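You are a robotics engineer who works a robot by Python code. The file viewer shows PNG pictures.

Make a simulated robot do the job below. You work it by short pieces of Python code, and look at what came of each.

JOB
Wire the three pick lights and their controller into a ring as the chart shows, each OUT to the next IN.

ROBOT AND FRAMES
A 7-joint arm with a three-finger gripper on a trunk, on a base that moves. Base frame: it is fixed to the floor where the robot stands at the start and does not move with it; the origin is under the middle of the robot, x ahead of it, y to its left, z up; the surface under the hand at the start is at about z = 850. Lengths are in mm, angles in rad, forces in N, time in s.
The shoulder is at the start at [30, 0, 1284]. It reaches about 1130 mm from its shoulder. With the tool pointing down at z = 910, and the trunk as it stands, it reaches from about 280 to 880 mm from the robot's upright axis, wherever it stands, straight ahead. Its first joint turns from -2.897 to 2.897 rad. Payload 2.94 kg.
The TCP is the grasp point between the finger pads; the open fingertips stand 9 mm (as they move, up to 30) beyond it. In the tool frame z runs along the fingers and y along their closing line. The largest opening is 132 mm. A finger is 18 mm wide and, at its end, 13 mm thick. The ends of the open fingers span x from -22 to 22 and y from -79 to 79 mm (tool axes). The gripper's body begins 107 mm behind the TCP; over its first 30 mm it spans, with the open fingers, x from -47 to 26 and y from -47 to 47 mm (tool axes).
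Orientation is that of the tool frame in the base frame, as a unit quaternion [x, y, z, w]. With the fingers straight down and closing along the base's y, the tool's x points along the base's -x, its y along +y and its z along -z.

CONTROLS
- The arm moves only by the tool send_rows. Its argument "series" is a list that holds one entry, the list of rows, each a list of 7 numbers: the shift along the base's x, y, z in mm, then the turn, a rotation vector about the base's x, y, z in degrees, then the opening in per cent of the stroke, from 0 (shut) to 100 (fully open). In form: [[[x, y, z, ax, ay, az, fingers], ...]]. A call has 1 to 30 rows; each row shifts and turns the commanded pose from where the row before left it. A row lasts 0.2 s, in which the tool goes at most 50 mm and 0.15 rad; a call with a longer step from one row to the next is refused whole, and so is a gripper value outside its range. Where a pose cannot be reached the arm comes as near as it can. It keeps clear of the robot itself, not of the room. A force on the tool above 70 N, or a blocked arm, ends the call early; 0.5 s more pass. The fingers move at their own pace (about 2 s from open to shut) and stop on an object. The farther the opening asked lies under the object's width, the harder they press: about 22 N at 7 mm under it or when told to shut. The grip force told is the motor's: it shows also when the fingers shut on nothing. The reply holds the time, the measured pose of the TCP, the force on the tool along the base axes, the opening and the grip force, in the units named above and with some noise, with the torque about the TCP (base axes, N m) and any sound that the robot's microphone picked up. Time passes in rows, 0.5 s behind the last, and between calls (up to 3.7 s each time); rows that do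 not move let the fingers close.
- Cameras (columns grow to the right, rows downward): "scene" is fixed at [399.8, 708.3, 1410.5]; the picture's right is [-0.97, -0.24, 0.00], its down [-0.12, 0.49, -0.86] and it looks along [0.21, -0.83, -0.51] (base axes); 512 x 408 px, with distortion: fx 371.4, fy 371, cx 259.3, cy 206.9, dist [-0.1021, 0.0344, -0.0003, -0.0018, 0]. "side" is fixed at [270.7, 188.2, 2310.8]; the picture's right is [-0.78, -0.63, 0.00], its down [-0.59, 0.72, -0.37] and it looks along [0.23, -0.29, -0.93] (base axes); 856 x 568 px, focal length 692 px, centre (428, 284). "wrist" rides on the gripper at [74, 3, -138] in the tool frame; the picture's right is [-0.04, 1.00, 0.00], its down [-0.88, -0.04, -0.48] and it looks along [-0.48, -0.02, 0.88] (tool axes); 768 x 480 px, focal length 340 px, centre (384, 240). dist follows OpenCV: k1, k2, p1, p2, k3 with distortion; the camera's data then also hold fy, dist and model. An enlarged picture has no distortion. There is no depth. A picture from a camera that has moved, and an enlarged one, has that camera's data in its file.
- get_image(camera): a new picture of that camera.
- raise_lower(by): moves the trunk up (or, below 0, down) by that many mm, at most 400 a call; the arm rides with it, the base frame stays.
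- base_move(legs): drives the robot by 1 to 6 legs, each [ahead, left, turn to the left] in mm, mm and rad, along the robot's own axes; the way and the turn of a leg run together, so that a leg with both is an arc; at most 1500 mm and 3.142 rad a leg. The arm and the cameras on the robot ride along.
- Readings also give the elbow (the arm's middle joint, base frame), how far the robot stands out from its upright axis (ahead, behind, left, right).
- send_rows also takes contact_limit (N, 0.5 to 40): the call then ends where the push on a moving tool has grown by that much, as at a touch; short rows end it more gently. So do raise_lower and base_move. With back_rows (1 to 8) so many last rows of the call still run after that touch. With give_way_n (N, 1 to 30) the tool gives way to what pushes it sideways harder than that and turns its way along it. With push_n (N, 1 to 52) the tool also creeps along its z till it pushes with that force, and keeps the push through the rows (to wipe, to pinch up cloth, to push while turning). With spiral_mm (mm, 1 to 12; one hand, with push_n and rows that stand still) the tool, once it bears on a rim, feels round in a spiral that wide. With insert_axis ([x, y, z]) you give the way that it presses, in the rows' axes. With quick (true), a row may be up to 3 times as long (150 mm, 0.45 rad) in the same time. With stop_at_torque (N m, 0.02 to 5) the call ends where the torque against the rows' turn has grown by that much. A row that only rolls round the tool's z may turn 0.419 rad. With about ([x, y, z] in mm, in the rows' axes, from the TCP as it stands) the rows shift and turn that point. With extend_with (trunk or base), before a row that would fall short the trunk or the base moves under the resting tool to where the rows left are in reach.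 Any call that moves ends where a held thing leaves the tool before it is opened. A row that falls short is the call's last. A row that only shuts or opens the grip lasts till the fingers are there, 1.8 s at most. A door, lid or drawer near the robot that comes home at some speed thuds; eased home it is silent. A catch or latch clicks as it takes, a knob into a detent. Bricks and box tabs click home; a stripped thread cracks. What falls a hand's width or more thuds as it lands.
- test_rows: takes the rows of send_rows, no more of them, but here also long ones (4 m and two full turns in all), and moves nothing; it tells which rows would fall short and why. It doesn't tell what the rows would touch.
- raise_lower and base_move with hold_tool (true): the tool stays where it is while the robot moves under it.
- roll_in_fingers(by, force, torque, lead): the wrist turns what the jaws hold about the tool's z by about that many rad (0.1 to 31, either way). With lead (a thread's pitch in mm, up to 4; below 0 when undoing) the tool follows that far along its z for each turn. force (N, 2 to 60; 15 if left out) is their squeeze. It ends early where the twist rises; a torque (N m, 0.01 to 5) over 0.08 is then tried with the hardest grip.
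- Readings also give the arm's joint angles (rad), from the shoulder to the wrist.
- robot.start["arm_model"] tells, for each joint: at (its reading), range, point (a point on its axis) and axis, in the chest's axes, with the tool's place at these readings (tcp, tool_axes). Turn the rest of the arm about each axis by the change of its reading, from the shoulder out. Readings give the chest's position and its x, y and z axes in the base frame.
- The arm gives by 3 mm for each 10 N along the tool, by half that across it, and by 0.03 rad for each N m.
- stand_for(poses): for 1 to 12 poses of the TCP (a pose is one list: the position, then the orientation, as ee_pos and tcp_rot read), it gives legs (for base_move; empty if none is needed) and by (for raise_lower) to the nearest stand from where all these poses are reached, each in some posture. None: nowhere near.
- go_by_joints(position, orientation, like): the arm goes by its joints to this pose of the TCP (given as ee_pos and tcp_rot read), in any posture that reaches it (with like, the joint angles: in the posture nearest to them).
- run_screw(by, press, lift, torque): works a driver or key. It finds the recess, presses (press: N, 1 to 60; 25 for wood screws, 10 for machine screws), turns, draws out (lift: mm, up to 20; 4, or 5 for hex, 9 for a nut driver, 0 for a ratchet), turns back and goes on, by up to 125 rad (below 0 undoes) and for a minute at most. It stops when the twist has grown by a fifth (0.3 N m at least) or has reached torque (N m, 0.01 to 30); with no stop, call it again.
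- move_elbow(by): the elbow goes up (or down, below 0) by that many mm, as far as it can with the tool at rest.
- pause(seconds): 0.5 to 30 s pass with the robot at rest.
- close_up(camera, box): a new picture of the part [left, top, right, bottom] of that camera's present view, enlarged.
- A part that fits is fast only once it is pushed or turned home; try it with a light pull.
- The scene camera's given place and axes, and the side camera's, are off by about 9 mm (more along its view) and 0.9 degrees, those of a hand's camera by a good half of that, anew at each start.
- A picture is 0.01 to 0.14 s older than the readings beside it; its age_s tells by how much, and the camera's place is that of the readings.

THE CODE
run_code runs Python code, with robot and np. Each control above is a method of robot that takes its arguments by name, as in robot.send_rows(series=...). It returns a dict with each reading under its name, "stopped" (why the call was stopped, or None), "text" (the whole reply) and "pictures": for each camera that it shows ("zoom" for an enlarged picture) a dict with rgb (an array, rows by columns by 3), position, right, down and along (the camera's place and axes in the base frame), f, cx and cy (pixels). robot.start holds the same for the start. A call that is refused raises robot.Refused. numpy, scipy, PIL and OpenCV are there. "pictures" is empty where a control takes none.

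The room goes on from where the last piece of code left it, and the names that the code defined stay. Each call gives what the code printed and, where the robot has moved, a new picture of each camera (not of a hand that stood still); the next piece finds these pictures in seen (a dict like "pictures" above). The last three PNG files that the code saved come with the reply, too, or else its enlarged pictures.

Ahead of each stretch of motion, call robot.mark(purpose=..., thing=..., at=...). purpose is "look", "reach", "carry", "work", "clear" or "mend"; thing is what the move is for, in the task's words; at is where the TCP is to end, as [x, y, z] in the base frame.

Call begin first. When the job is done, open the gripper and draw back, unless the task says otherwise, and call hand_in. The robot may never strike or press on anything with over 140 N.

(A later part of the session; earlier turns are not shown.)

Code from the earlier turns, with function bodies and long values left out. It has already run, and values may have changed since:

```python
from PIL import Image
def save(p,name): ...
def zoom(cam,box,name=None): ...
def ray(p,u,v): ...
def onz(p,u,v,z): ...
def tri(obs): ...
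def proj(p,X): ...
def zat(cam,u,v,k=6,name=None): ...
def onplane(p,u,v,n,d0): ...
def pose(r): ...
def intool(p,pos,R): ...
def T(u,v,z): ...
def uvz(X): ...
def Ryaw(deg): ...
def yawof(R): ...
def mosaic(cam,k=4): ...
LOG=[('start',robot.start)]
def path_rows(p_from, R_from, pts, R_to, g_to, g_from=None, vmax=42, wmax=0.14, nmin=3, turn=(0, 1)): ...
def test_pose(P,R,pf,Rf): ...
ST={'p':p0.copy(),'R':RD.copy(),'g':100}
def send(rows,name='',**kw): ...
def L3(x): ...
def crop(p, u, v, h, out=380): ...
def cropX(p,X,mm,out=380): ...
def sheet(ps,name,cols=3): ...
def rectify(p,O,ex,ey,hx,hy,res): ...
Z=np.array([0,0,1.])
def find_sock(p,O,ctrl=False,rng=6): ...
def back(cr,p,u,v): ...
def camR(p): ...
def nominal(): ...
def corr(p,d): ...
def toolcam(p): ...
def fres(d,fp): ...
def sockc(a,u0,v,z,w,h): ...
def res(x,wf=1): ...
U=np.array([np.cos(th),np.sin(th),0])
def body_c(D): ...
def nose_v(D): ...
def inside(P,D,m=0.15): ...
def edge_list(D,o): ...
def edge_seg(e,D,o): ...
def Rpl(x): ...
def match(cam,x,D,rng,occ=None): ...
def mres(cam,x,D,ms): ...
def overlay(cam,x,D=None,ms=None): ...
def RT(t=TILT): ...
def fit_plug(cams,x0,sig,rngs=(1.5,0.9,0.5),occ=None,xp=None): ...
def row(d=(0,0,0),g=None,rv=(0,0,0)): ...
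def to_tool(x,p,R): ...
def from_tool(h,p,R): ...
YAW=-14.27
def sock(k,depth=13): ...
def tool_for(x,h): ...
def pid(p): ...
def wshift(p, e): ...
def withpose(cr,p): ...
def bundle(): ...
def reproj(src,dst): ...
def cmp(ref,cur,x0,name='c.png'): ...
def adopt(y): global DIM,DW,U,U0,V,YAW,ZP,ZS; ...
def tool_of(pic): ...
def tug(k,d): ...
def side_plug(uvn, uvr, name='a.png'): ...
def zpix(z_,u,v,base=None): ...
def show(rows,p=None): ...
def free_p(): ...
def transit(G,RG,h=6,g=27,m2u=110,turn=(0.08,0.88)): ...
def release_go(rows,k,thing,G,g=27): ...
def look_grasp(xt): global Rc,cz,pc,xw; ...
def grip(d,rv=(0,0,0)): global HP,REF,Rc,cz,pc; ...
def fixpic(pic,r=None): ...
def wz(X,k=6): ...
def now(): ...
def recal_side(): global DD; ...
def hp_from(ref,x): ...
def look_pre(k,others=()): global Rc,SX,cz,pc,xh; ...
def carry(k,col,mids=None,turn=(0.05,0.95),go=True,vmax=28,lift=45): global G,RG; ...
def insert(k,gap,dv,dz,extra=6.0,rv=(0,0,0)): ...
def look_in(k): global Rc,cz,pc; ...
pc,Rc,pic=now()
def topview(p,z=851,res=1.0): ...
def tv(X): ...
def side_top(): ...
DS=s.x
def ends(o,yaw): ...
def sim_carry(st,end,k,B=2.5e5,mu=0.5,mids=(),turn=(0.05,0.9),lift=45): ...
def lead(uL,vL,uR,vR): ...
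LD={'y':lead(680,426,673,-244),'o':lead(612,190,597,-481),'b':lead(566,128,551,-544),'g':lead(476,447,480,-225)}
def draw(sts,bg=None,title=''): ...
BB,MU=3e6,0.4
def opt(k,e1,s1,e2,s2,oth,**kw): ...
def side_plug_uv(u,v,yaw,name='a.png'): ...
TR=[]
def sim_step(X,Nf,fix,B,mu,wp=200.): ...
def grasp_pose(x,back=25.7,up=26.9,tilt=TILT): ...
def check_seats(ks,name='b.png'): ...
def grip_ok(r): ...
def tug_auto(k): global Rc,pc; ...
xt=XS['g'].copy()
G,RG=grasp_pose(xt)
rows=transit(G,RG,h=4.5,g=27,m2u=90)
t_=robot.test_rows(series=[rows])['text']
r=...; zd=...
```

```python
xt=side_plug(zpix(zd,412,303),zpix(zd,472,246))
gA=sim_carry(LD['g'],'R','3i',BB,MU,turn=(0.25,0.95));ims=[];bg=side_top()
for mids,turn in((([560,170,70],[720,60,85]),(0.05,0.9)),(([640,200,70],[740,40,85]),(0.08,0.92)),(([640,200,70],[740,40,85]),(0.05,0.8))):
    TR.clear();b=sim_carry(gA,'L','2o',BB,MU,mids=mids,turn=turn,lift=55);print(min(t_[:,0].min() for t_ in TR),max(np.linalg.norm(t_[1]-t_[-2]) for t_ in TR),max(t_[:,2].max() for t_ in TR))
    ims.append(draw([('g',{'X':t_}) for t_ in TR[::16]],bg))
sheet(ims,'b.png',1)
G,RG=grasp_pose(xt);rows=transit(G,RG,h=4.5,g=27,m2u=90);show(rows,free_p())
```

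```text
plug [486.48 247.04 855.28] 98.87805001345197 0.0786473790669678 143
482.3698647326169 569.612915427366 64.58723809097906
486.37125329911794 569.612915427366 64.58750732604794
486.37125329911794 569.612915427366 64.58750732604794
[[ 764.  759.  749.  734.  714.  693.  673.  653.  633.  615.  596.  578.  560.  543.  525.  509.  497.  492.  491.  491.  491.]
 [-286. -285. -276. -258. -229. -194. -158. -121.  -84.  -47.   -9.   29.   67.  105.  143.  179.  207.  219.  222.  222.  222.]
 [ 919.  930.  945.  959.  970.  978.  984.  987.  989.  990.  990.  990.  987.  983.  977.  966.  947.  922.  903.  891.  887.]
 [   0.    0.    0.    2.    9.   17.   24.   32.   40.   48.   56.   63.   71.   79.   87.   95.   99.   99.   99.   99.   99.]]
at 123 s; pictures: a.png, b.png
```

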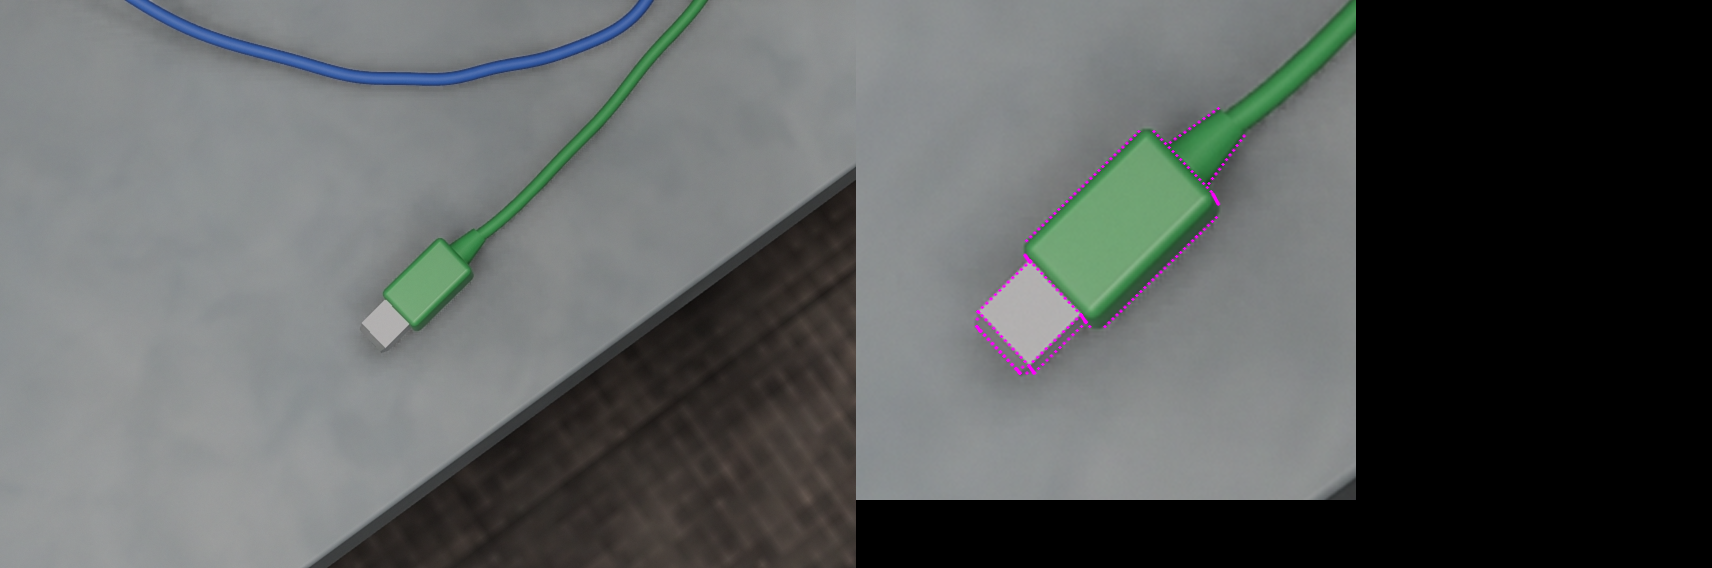

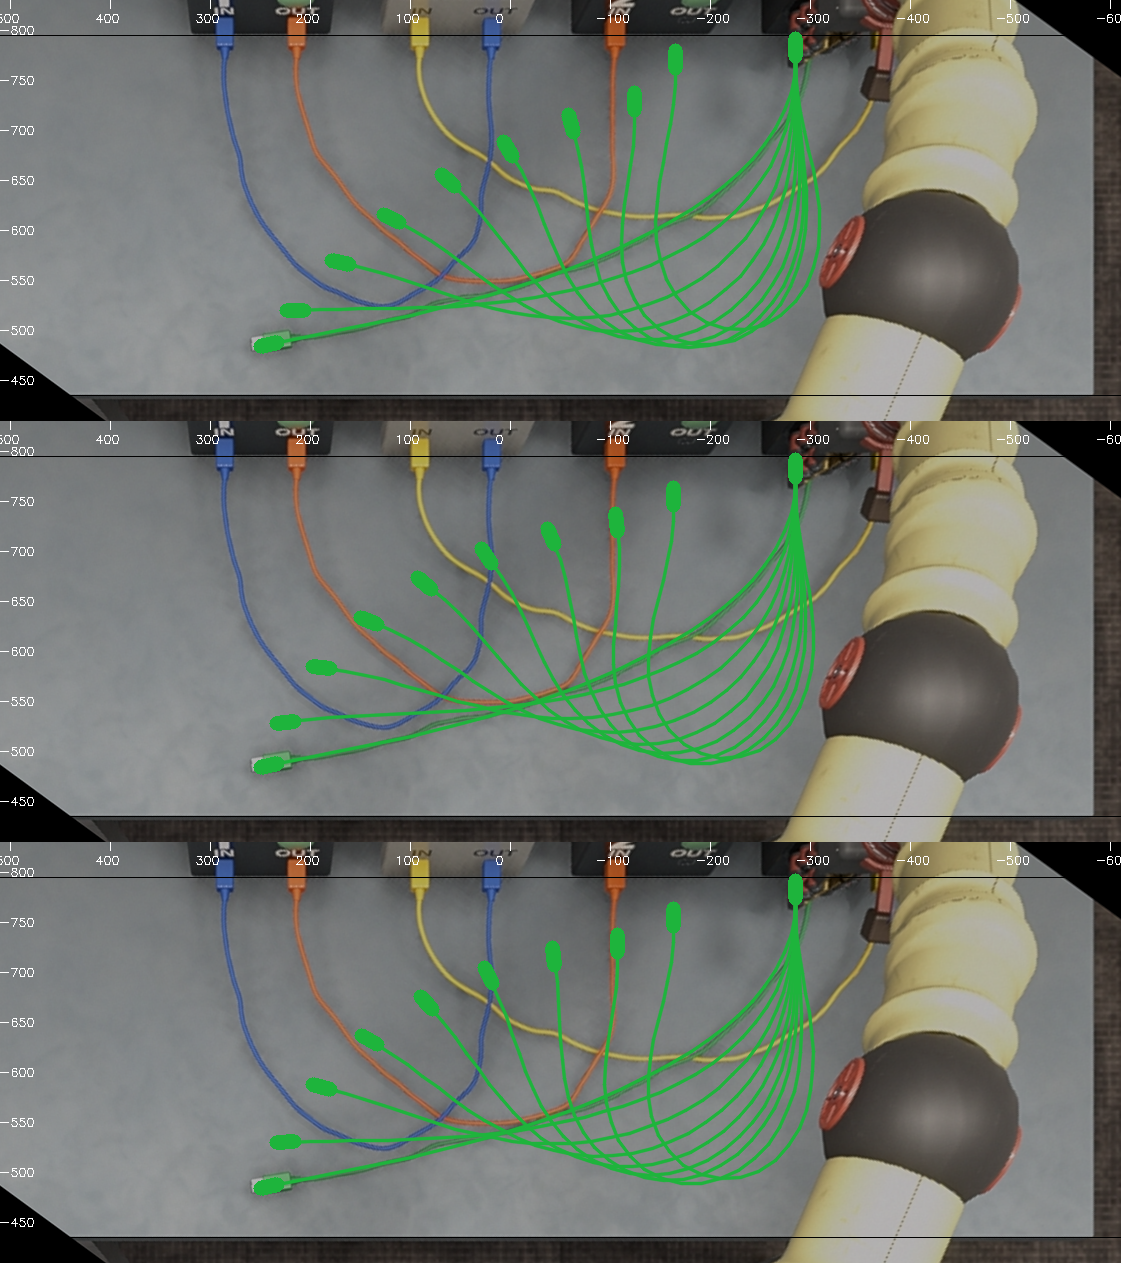

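```python
t_=robot.test_rows(series=[rows])['text'];print(t_)
if 'every row' in t_:
    r=release_go(rows,'3i','green lead, second plug',G,g=27)
    look_grasp(xt)
    _pc=pc;pc=G.copy()
    carry('2o','green',mids=[T(560,170,955),T(700,20,970),T(705,-140,975)],turn=(0.05,0.88),lift=60,vmax=36,go=False);pc=_pc
```

```text
every row is in reach
open 35.3 [0.6, 0.6, 0.2] None
time: 129.5
ee_pos: [531.7, 96.3, 888.0]
tcp_rot: [-0.67, 0.74, 0.042, 0.046]
wrist_force: [0.2, -0.1, 0.0]
moment: [-0.04, 0.01, 0.0]
gripper_width: 35.3
finger_force: 0.0
joint angles: [-0.122, 0.401, 0.812, 1.567, 0.368, 0.351, -1.698]
elbow: [337.9, 38.7, 1529.6]
joints allow a turn about the tool's z of: [4.887, -1.396]
trunk travel left (down, up): [-347.0, 193.0]
robot x, y, heading: [-0.4, 0.6, 0.005]
stands out: [586.0, 270.0, 275.0, 270.0]
chest position: [5.7, 2.3, 1281.8]
chest axes: [[1.0, 0.0, -0.0048], [0.0, 1.0, -0.0015], [0.0048, 0.0015, 1.0]]
uvz [491.59 224.31 888.  ] cmd [491.84 221.71 884.98] rot err deg [ 0.14  0.02 -0.3 ] stopped None
wrist [ 0.03  0.48 -0.  ] -0.10693603607872149 0.022366540255588298 155
free z [ 0.01  0.54 -0.11] 0.020868526550122533
to go (plug axes) [-1.99  1.09 -5.82] by readings [-2.45  1.15 -5.82] [-0.17 -0.    0.12]
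[[ 492.  493.  500.  515.  535.  557.  578.  597.  616.  633.  649.  664.  677.  688.  699.  709.  721.  736.  746.  749.]
 [ 224.  223.  217.  204.  183.  158.  131.  104.   75.   46.   15.  -16.  -48.  -80. -112. -139. -157. -162. -163. -163.]
 [ 891.  901.  916.  930.  941.  949.  954.  959.  962.  963.  964.  964.  962.  958.  951.  941.  931.  924.  922.  921.]
 [  -0.   -0.   -1.   -7.  -14.  -22.  -30.  -38.  -46.  -53.  -61.  -69.  -77.  -85.  -93.  -99.  -99.  -99.  -99.  -99.]]
at 129 s; pictures: scene, wrist, side, a.png
```

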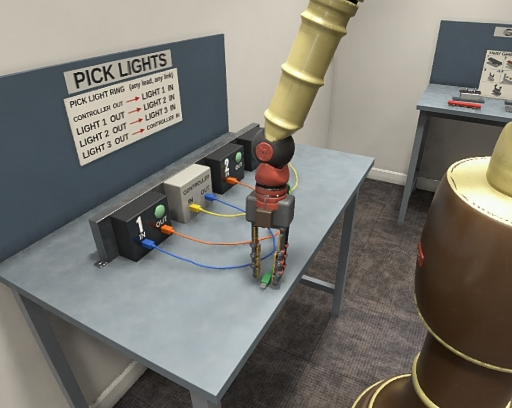

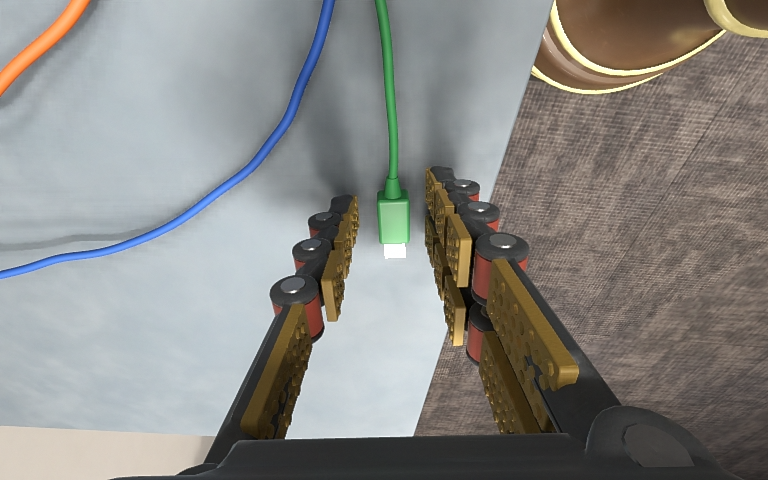

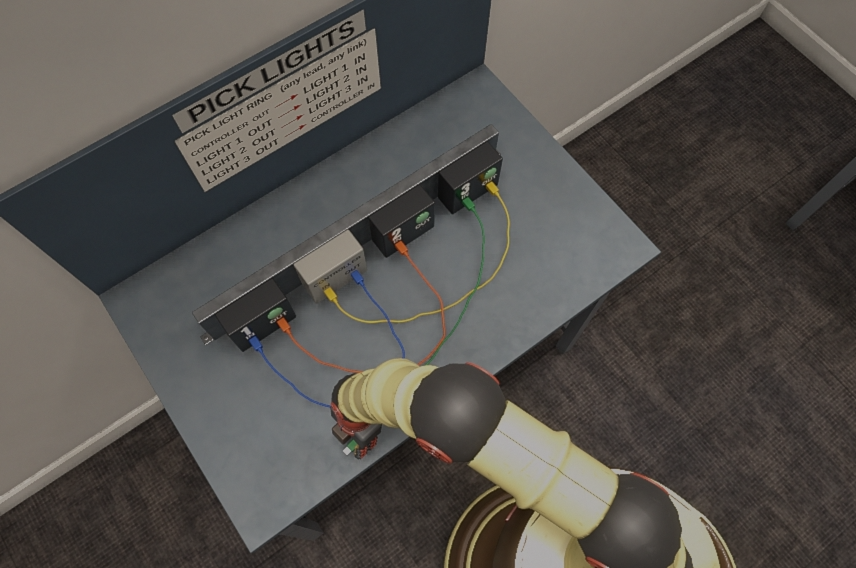

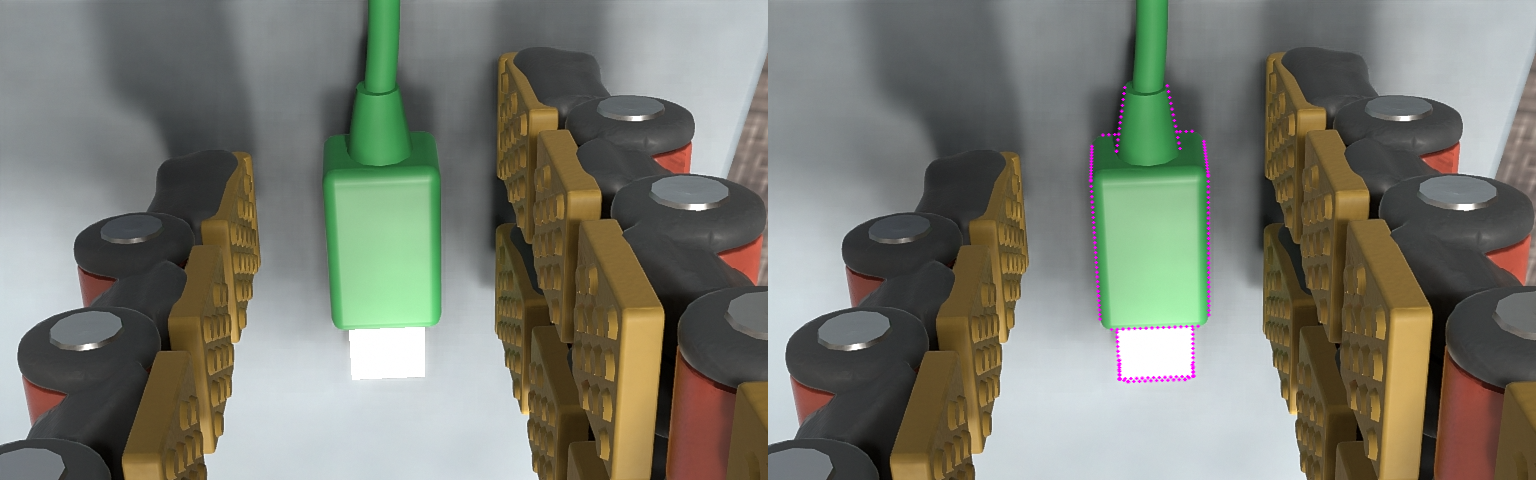

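```python
r=grip([-2.2,1.1,-5.7])
Image.open('a.png').save('b.png')
if grip_ok(r):
    r=carry('2o','green',mids=[T(560,170,955),T(700,20,970),T(705,-140,970)],turn=(0.05,0.88),lift=60,vmax=36)
    look_pre('2o')
```

```text
time: 131.2
ee_pos: [529.5, 91.7, 880.7]
tcp_rot: [-0.67, 0.74, 0.042, 0.046]
wrist_force: [-0.1, -0.7, -0.2]
mean force: [-0.1, -0.27, 0.08]
moment: [0.01, 0.0, -0.02]
gripper_width: 17.0
finger_force: 22.4
joint angles: [-0.117, 0.41, 0.819, 1.56, 0.374, 0.342, -1.709]
elbow: [342.1, 36.0, 1524.7]
joints allow a turn about the tool's z of: [4.887, -1.396]
trunk travel left (down, up): [-347.0, 193.0]
robot x, y, heading: [-0.4, 0.6, 0.005]
stands out: [585.0, 270.0, 275.0, 270.0]
chest position: [5.6, 2.2, 1281.8]
chest axes: [[1.0, 0.0, -0.0048], [0.0, 1.0, -0.0014], [0.0048, 0.0014, 1.0]]
uvz [490.59 219.31 880.7 ] cmd [491.09 219.37 879.28] rot err deg [ 0.14  0.02 -0.3 ] stopped None
fit [486.25 244.87 855.27] 98.38513737930835 0.07549544406609907 158
free z [486.12 245.72 854.16] 0.06277726655138413
in hand [-22.56   0.45  28.46] [-0.24  0.15 -0.03] z cam/read 880.7 880.7
[[ 491.  492.  499.  514.  534.  556.  577.  597.  615.  633.  649.  663.  676.  688.  698.  708.  721.  735.  745.  748.]
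 [ 219.  218.  212.  199.  179.  154.  128.  100.   72.   42.   12.  -19.  -50.  -82. -114. -142. -159. -165. -166. -166.]
 [ 884.  894.  909.  923.  934.  942.  948.  952.  955.  956.  957.  956.  954.  950.  943.  934.  923.  916.  914.  914.]
 [  -0.   -0.   -1.   -7.  -14.  -22.  -30.  -38.  -45.  -53.  -61.  -69.  -77.  -85.  -93.  -98.  -98.  -98.  -98.  -98.]]
time: 136.3
ee_pos: [685.7, -343.7, 914.2]
tcp_rot: [0.12, 0.991, -0.006, 0.061]
wrist_force: [0.3, -0.4, -0.2]
moment: [-0.02, 0.02, -0.02]
gripper_width: 17.0
finger_force: 22.1
joint angles: [0.496, 0.819, 0.466, 1.11, 0.059, 0.623, -0.3]
elbow: [372.5, -182.8, 1458.5]
joints allow a turn about the tool's z of: [3.142, -2.618]
trunk travel left (down, up): [-347.0, 193.0]
robot x, y, heading: [-0.4, 0.6, 0.005]
stands out: [720.0, 270.0, 270.0, 398.0]
chest position: [8.0, -1.6, 1282.8]
chest axes: [[1.0, 0.0, -0.0059], [0.0, 1.0, 0.0019], [0.0059, -0.0019, 1.0]]
uvz [ 749.23 -164.2   914.2 ] cmd [ 748.95 -165.8   912.63] rot err deg [ 0.15 -0.06 -0.03] stopped None
tip - socket [-7.26  1.9   0.51] ypr [0.26 0.06 0.15]
socket seen 0.85 [-0.    0.19  0.85] w 13.555656557026891 13.57973590067922 h 9.766501652072538
at 136 s; pictures: scene, wrist, side, b.png, a.png
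```

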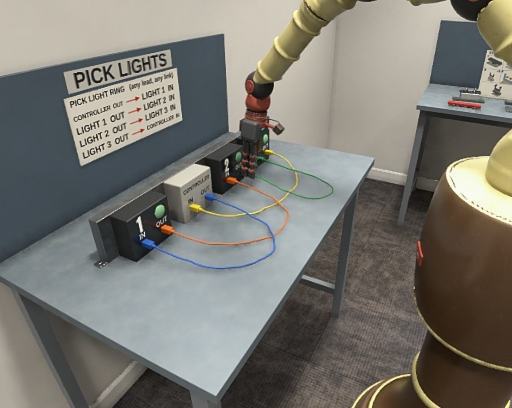

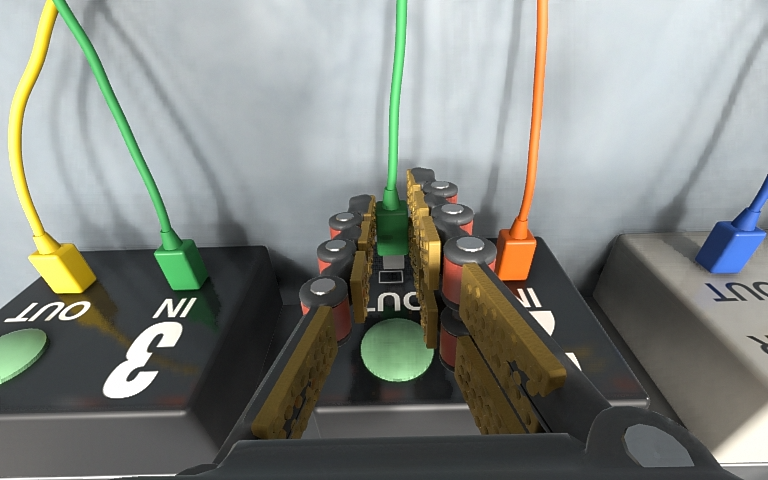

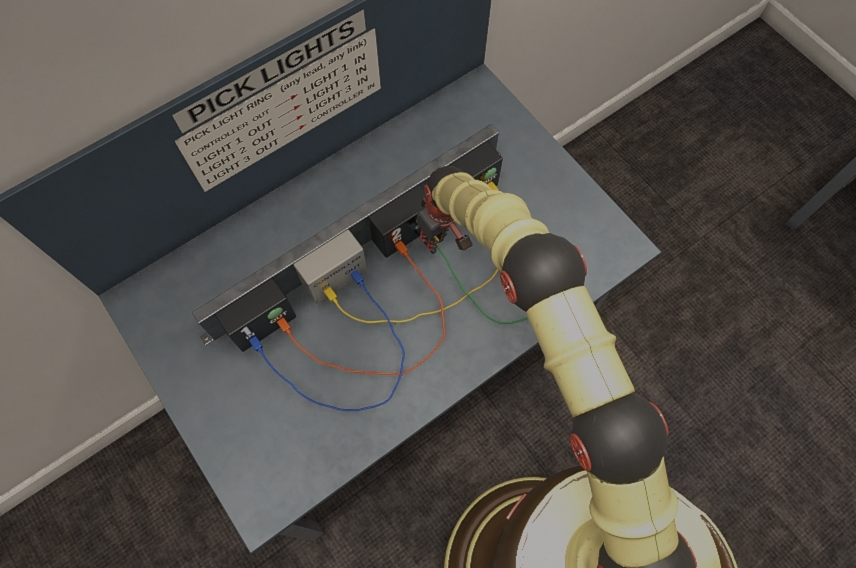

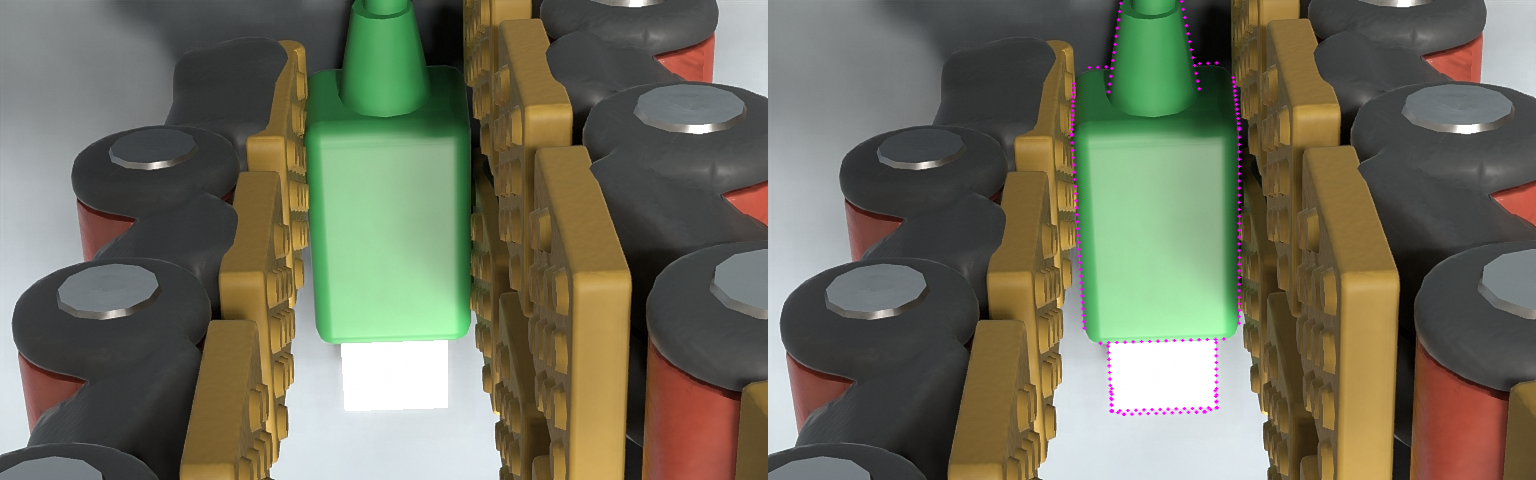

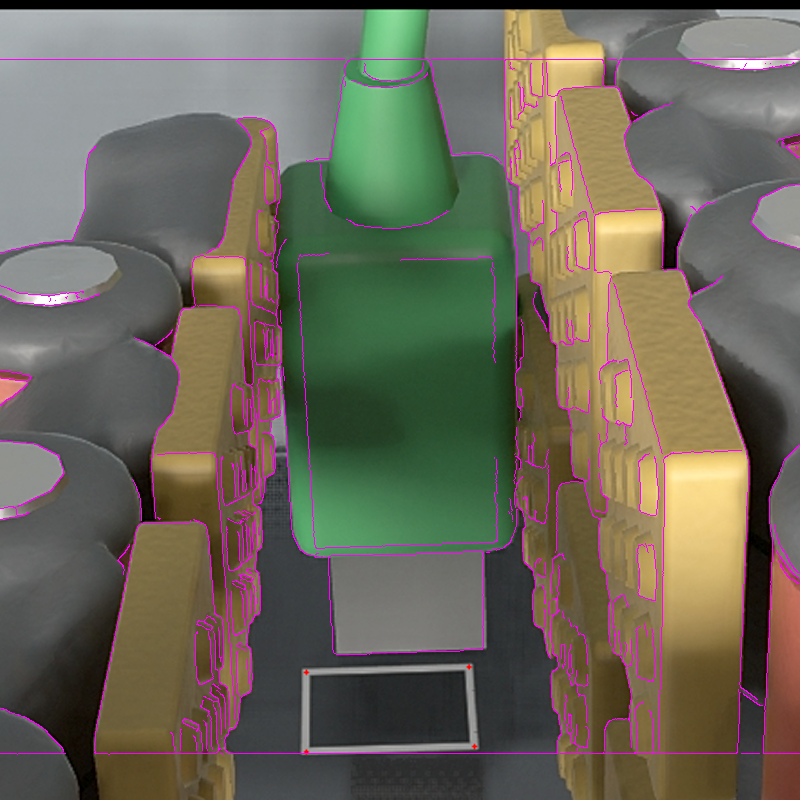

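```python
r=insert('2o',7.1,-1.7,0.6,extra=7.2)
look_in('2o')
if r.get('heard') and 'snap' in str(r.get('heard')) and -uvz(r['wrist_force'])[0]>12.5:
    r,e=tug_auto('2o')
```

```text
time: 138.9
ee_pos: [705.7, -350.2, 915.2]
tcp_rot: [0.122, 0.991, -0.005, 0.056]
wrist_force: [-12.8, 3.4, 2.7]
moment: [0.05, 0.2, -0.03]
gripper_width: 17.0
finger_force: 22.0
joint angles: [0.49, 0.89, 0.419, 1.026, 0.051, 0.693, -0.284]
elbow: [382.6, -188.0, 1441.5]
joints allow a turn about the tool's z of: [3.142, -2.618]
trunk travel left (down, up): [-347.0, 193.0]
robot x, y, heading: [-0.5, 0.6, 0.005]
stands out: [741.0, 270.0, 270.0, 406.0]
chest position: [4.6, -2.0, 1281.8]
chest axes: [[1.0, 0.0, -0.0037], [0.0, 1.0, 0.0013], [0.0037, -0.0013, 1.0]]
heard: snap
uvz [ 770.22 -165.57  915.2 ] cmd [ 776.25 -167.5   913.23] rot err deg [ 0.34  0.49 -0.26] stopped None
force uvz [-13.24   0.14   2.7 ]
plug by hand [0.45 0.42 1.24] [-14.17   0.69   0.22]
time: 140.0
ee_pos: [705.4, -350.1, 914.7]
tcp_rot: [0.119, 0.991, -0.006, 0.064]
wrist_force: [3.7, 0.0, 0.0]
mean force: [1.86, 0.86, -0.09]
moment: [0.02, -0.05, 0.03]
gripper_width: 17.0
finger_force: 21.7
joint angles: [0.492, 0.866, 0.435, 1.052, 0.058, 0.66, -0.297]
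elbow: [379.2, -187.3, 1448.9]
joints allow a turn about the tool's z of: [3.142, -2.618]
trunk travel left (down, up): [-347.0, 193.0]
robot x, y, heading: [-0.2, 0.6, 0.005]
stands out: [739.0, 270.0, 270.0, 405.0]
chest position: [9.6, -2.6, 1281.6]
chest axes: [[1.0, 0.0003, -0.0067], [-0.0002, 1.0, 0.002], [0.0067, -0.002, 1.0]]
uvz [ 769.9  -165.55  914.7 ] cmd [ 766.98 -167.5   913.23] rot err deg [ 0.1  -0.4   0.08] stopped None
force uvz [ 1.59  1.29 -0.09] [3.59 0.91 0.  ]
plug by hand [0.51 0.52 1.13]
at 140 s; pictures: scene, wrist, side, a.png
```

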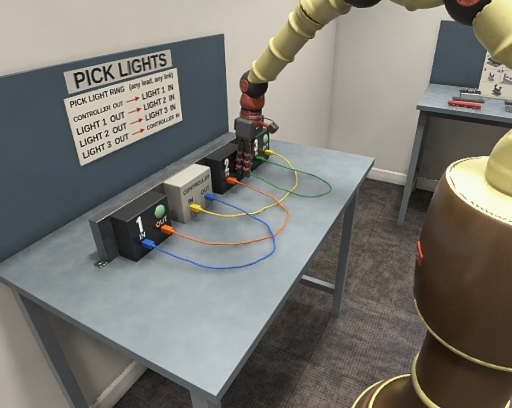

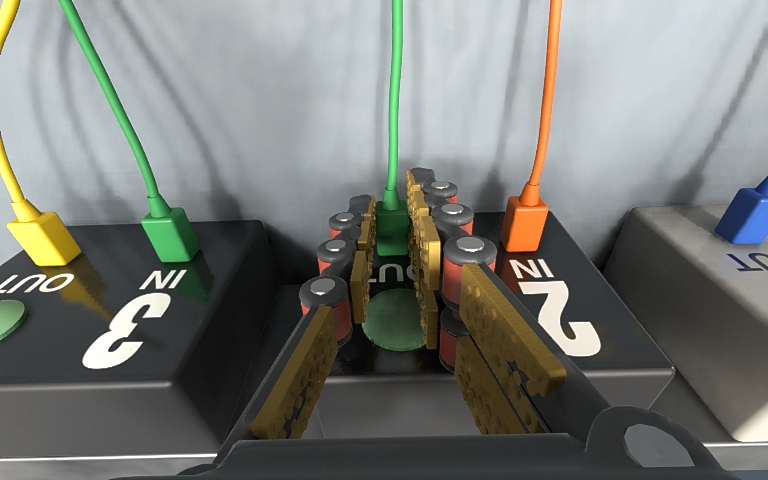

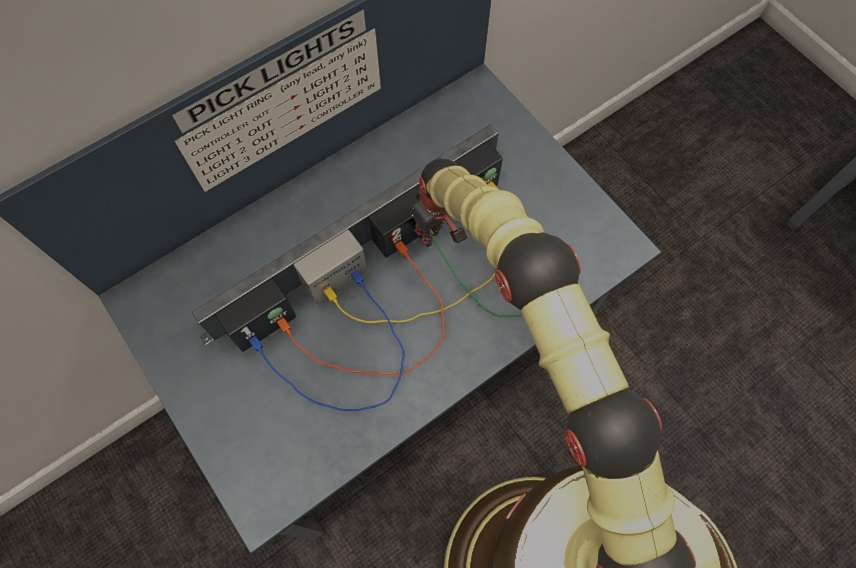

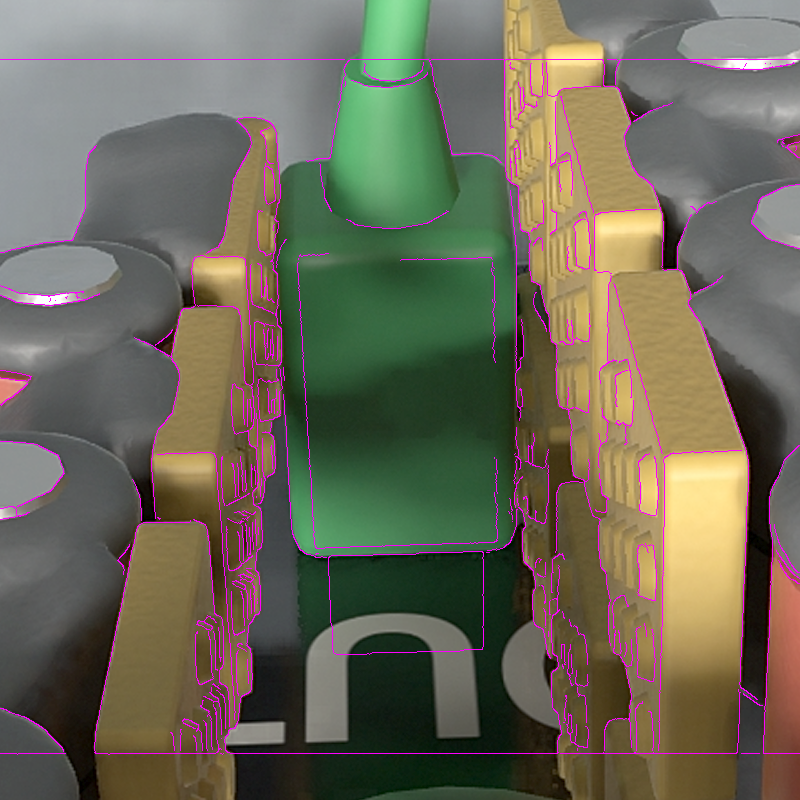

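```python
p=free_p();E=T(540,-260,1120)
robot.mark(purpose='clear',thing='plug in LIGHT 2 OUT',at=L3(E))
r=robot.send_rows(series=[[row(g=27)]]);LOG.append(('open',r));ST['g']=27;print(r['gripper_width']);assert r['gripper_width']>24
rows=path_rows(p,ST['R'],[p-22*U+110*Z,E],Ryaw(YAW),27,vmax=36)
for i,w in enumerate(rows): w[6]=27. if i<4 else min(100.,27.+15*(i-3))
r=send(rows,'retreat')
check_seats(['1i','1o','Ci','Co','2i','2o','3i','3o'],'a.png')
sheet([side_top(),topview(corr(zoom('scene',[100,110,370,326]),DS))],'b.png',1)
zoom('scene',[85,105,345,313],'c.png');
print([(n,r_.get('heard'),r_['stopped']) for n,r_ in LOG if r_.get('heard') or r_['stopped']])
```

```text
35.4
time: 144.3
ee_pos: [462.3, -382.3, 1121.7]
tcp_rot: [0.124, 0.992, 0.001, -0.001]
wrist_force: [1.1, -0.1, -0.7]
moment: [0.02, -0.01, -0.04]
gripper_width: 132.1
finger_force: 0.1
joint angles: [0.73, 0.25, 0.49, 1.562, 0.003, 0.838, -0.482]
elbow: [206.8, -159.4, 1639.1]
joints allow a turn about the tool's z of: [3.491, -2.443]
trunk travel left (down, up): [-347.0, 193.0]
robot x, y, heading: [-0.4, 0.6, 0.005]
stands out: [528.0, 270.0, 270.0, 470.0]
chest position: [5.2, -3.3, 1282.3]
chest axes: [[1.0, 0.0, -0.0039], [0.0, 1.0, 0.0019], [0.0039, -0.0019, 1.0]]
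uvz [ 542.23 -256.64 1121.7 ] cmd [ 541.  -260.  1118.3] rot err deg [0.13 0.1  0.01] stopped None
1i [ 0.17 -0.02 -0.  ] 0.33 0.07 80
1o [ 0.22 -0.02 -0.  ] 0.29 0.06 82
Ci [0.38 0.24 0.  ] 0.46 0.06 81
Co [ 0.07  0.02 -0.  ] -0.69 0.06 59
2i [ 0.36 -0.16  0.  ] -0.1 0.1 80
2o [ 0.42 -0.08 -0.  ] 0.54 0.04 47
3i [ 0.29 -0.17 -0.  ] -0.25 0.05 43
3o [0.19 0.   0.  ] -0.56 0.08 81
[('seat 3o', 'snap', None), ('insert Ci', 'snap', None), ('insert 1o', 'snap', None), ('insert 1i', 'snap', None), ('insert Co', 'snap', None), ('insert 2i', 'snap', None), ('insert 3i', 'snap', None), ('insert 2o', 'snap', None)]
at 144 s; pictures: scene, wrist, side, a.png, b.png, c.png
```

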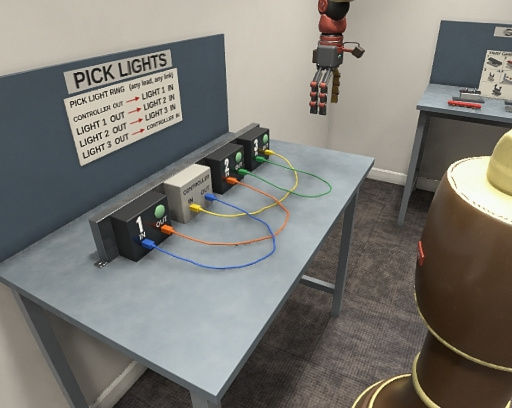

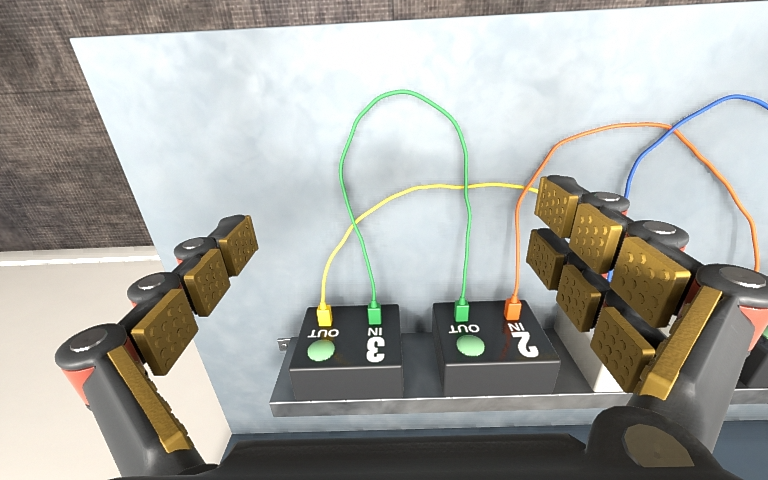

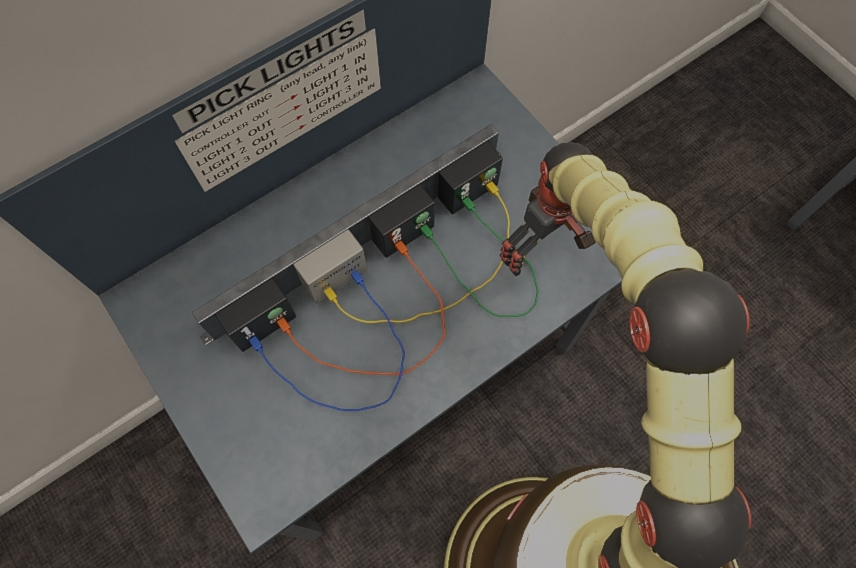

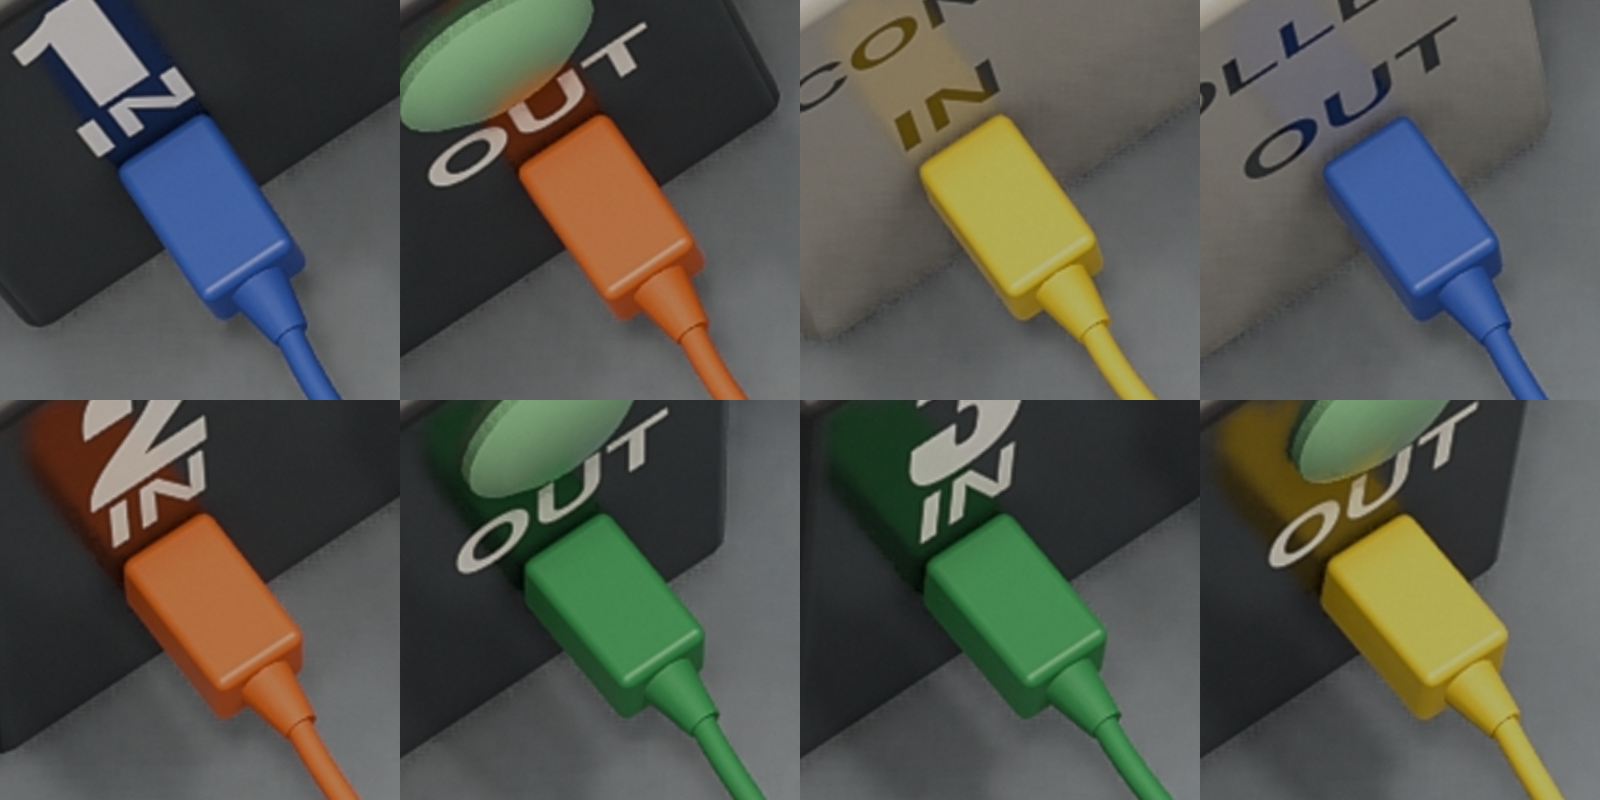

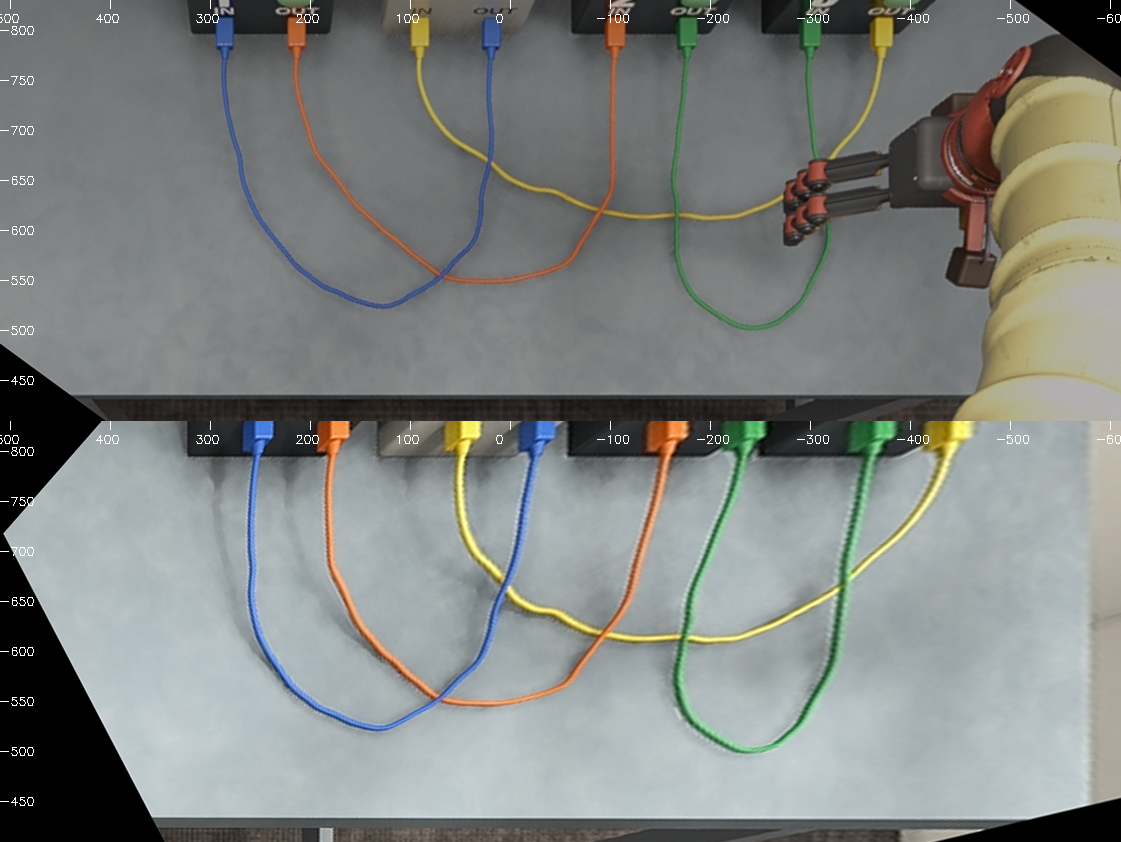

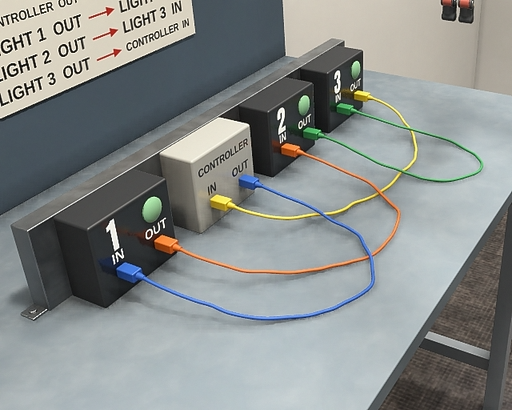

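Request:
hand_in()

```text
Handed in.
```

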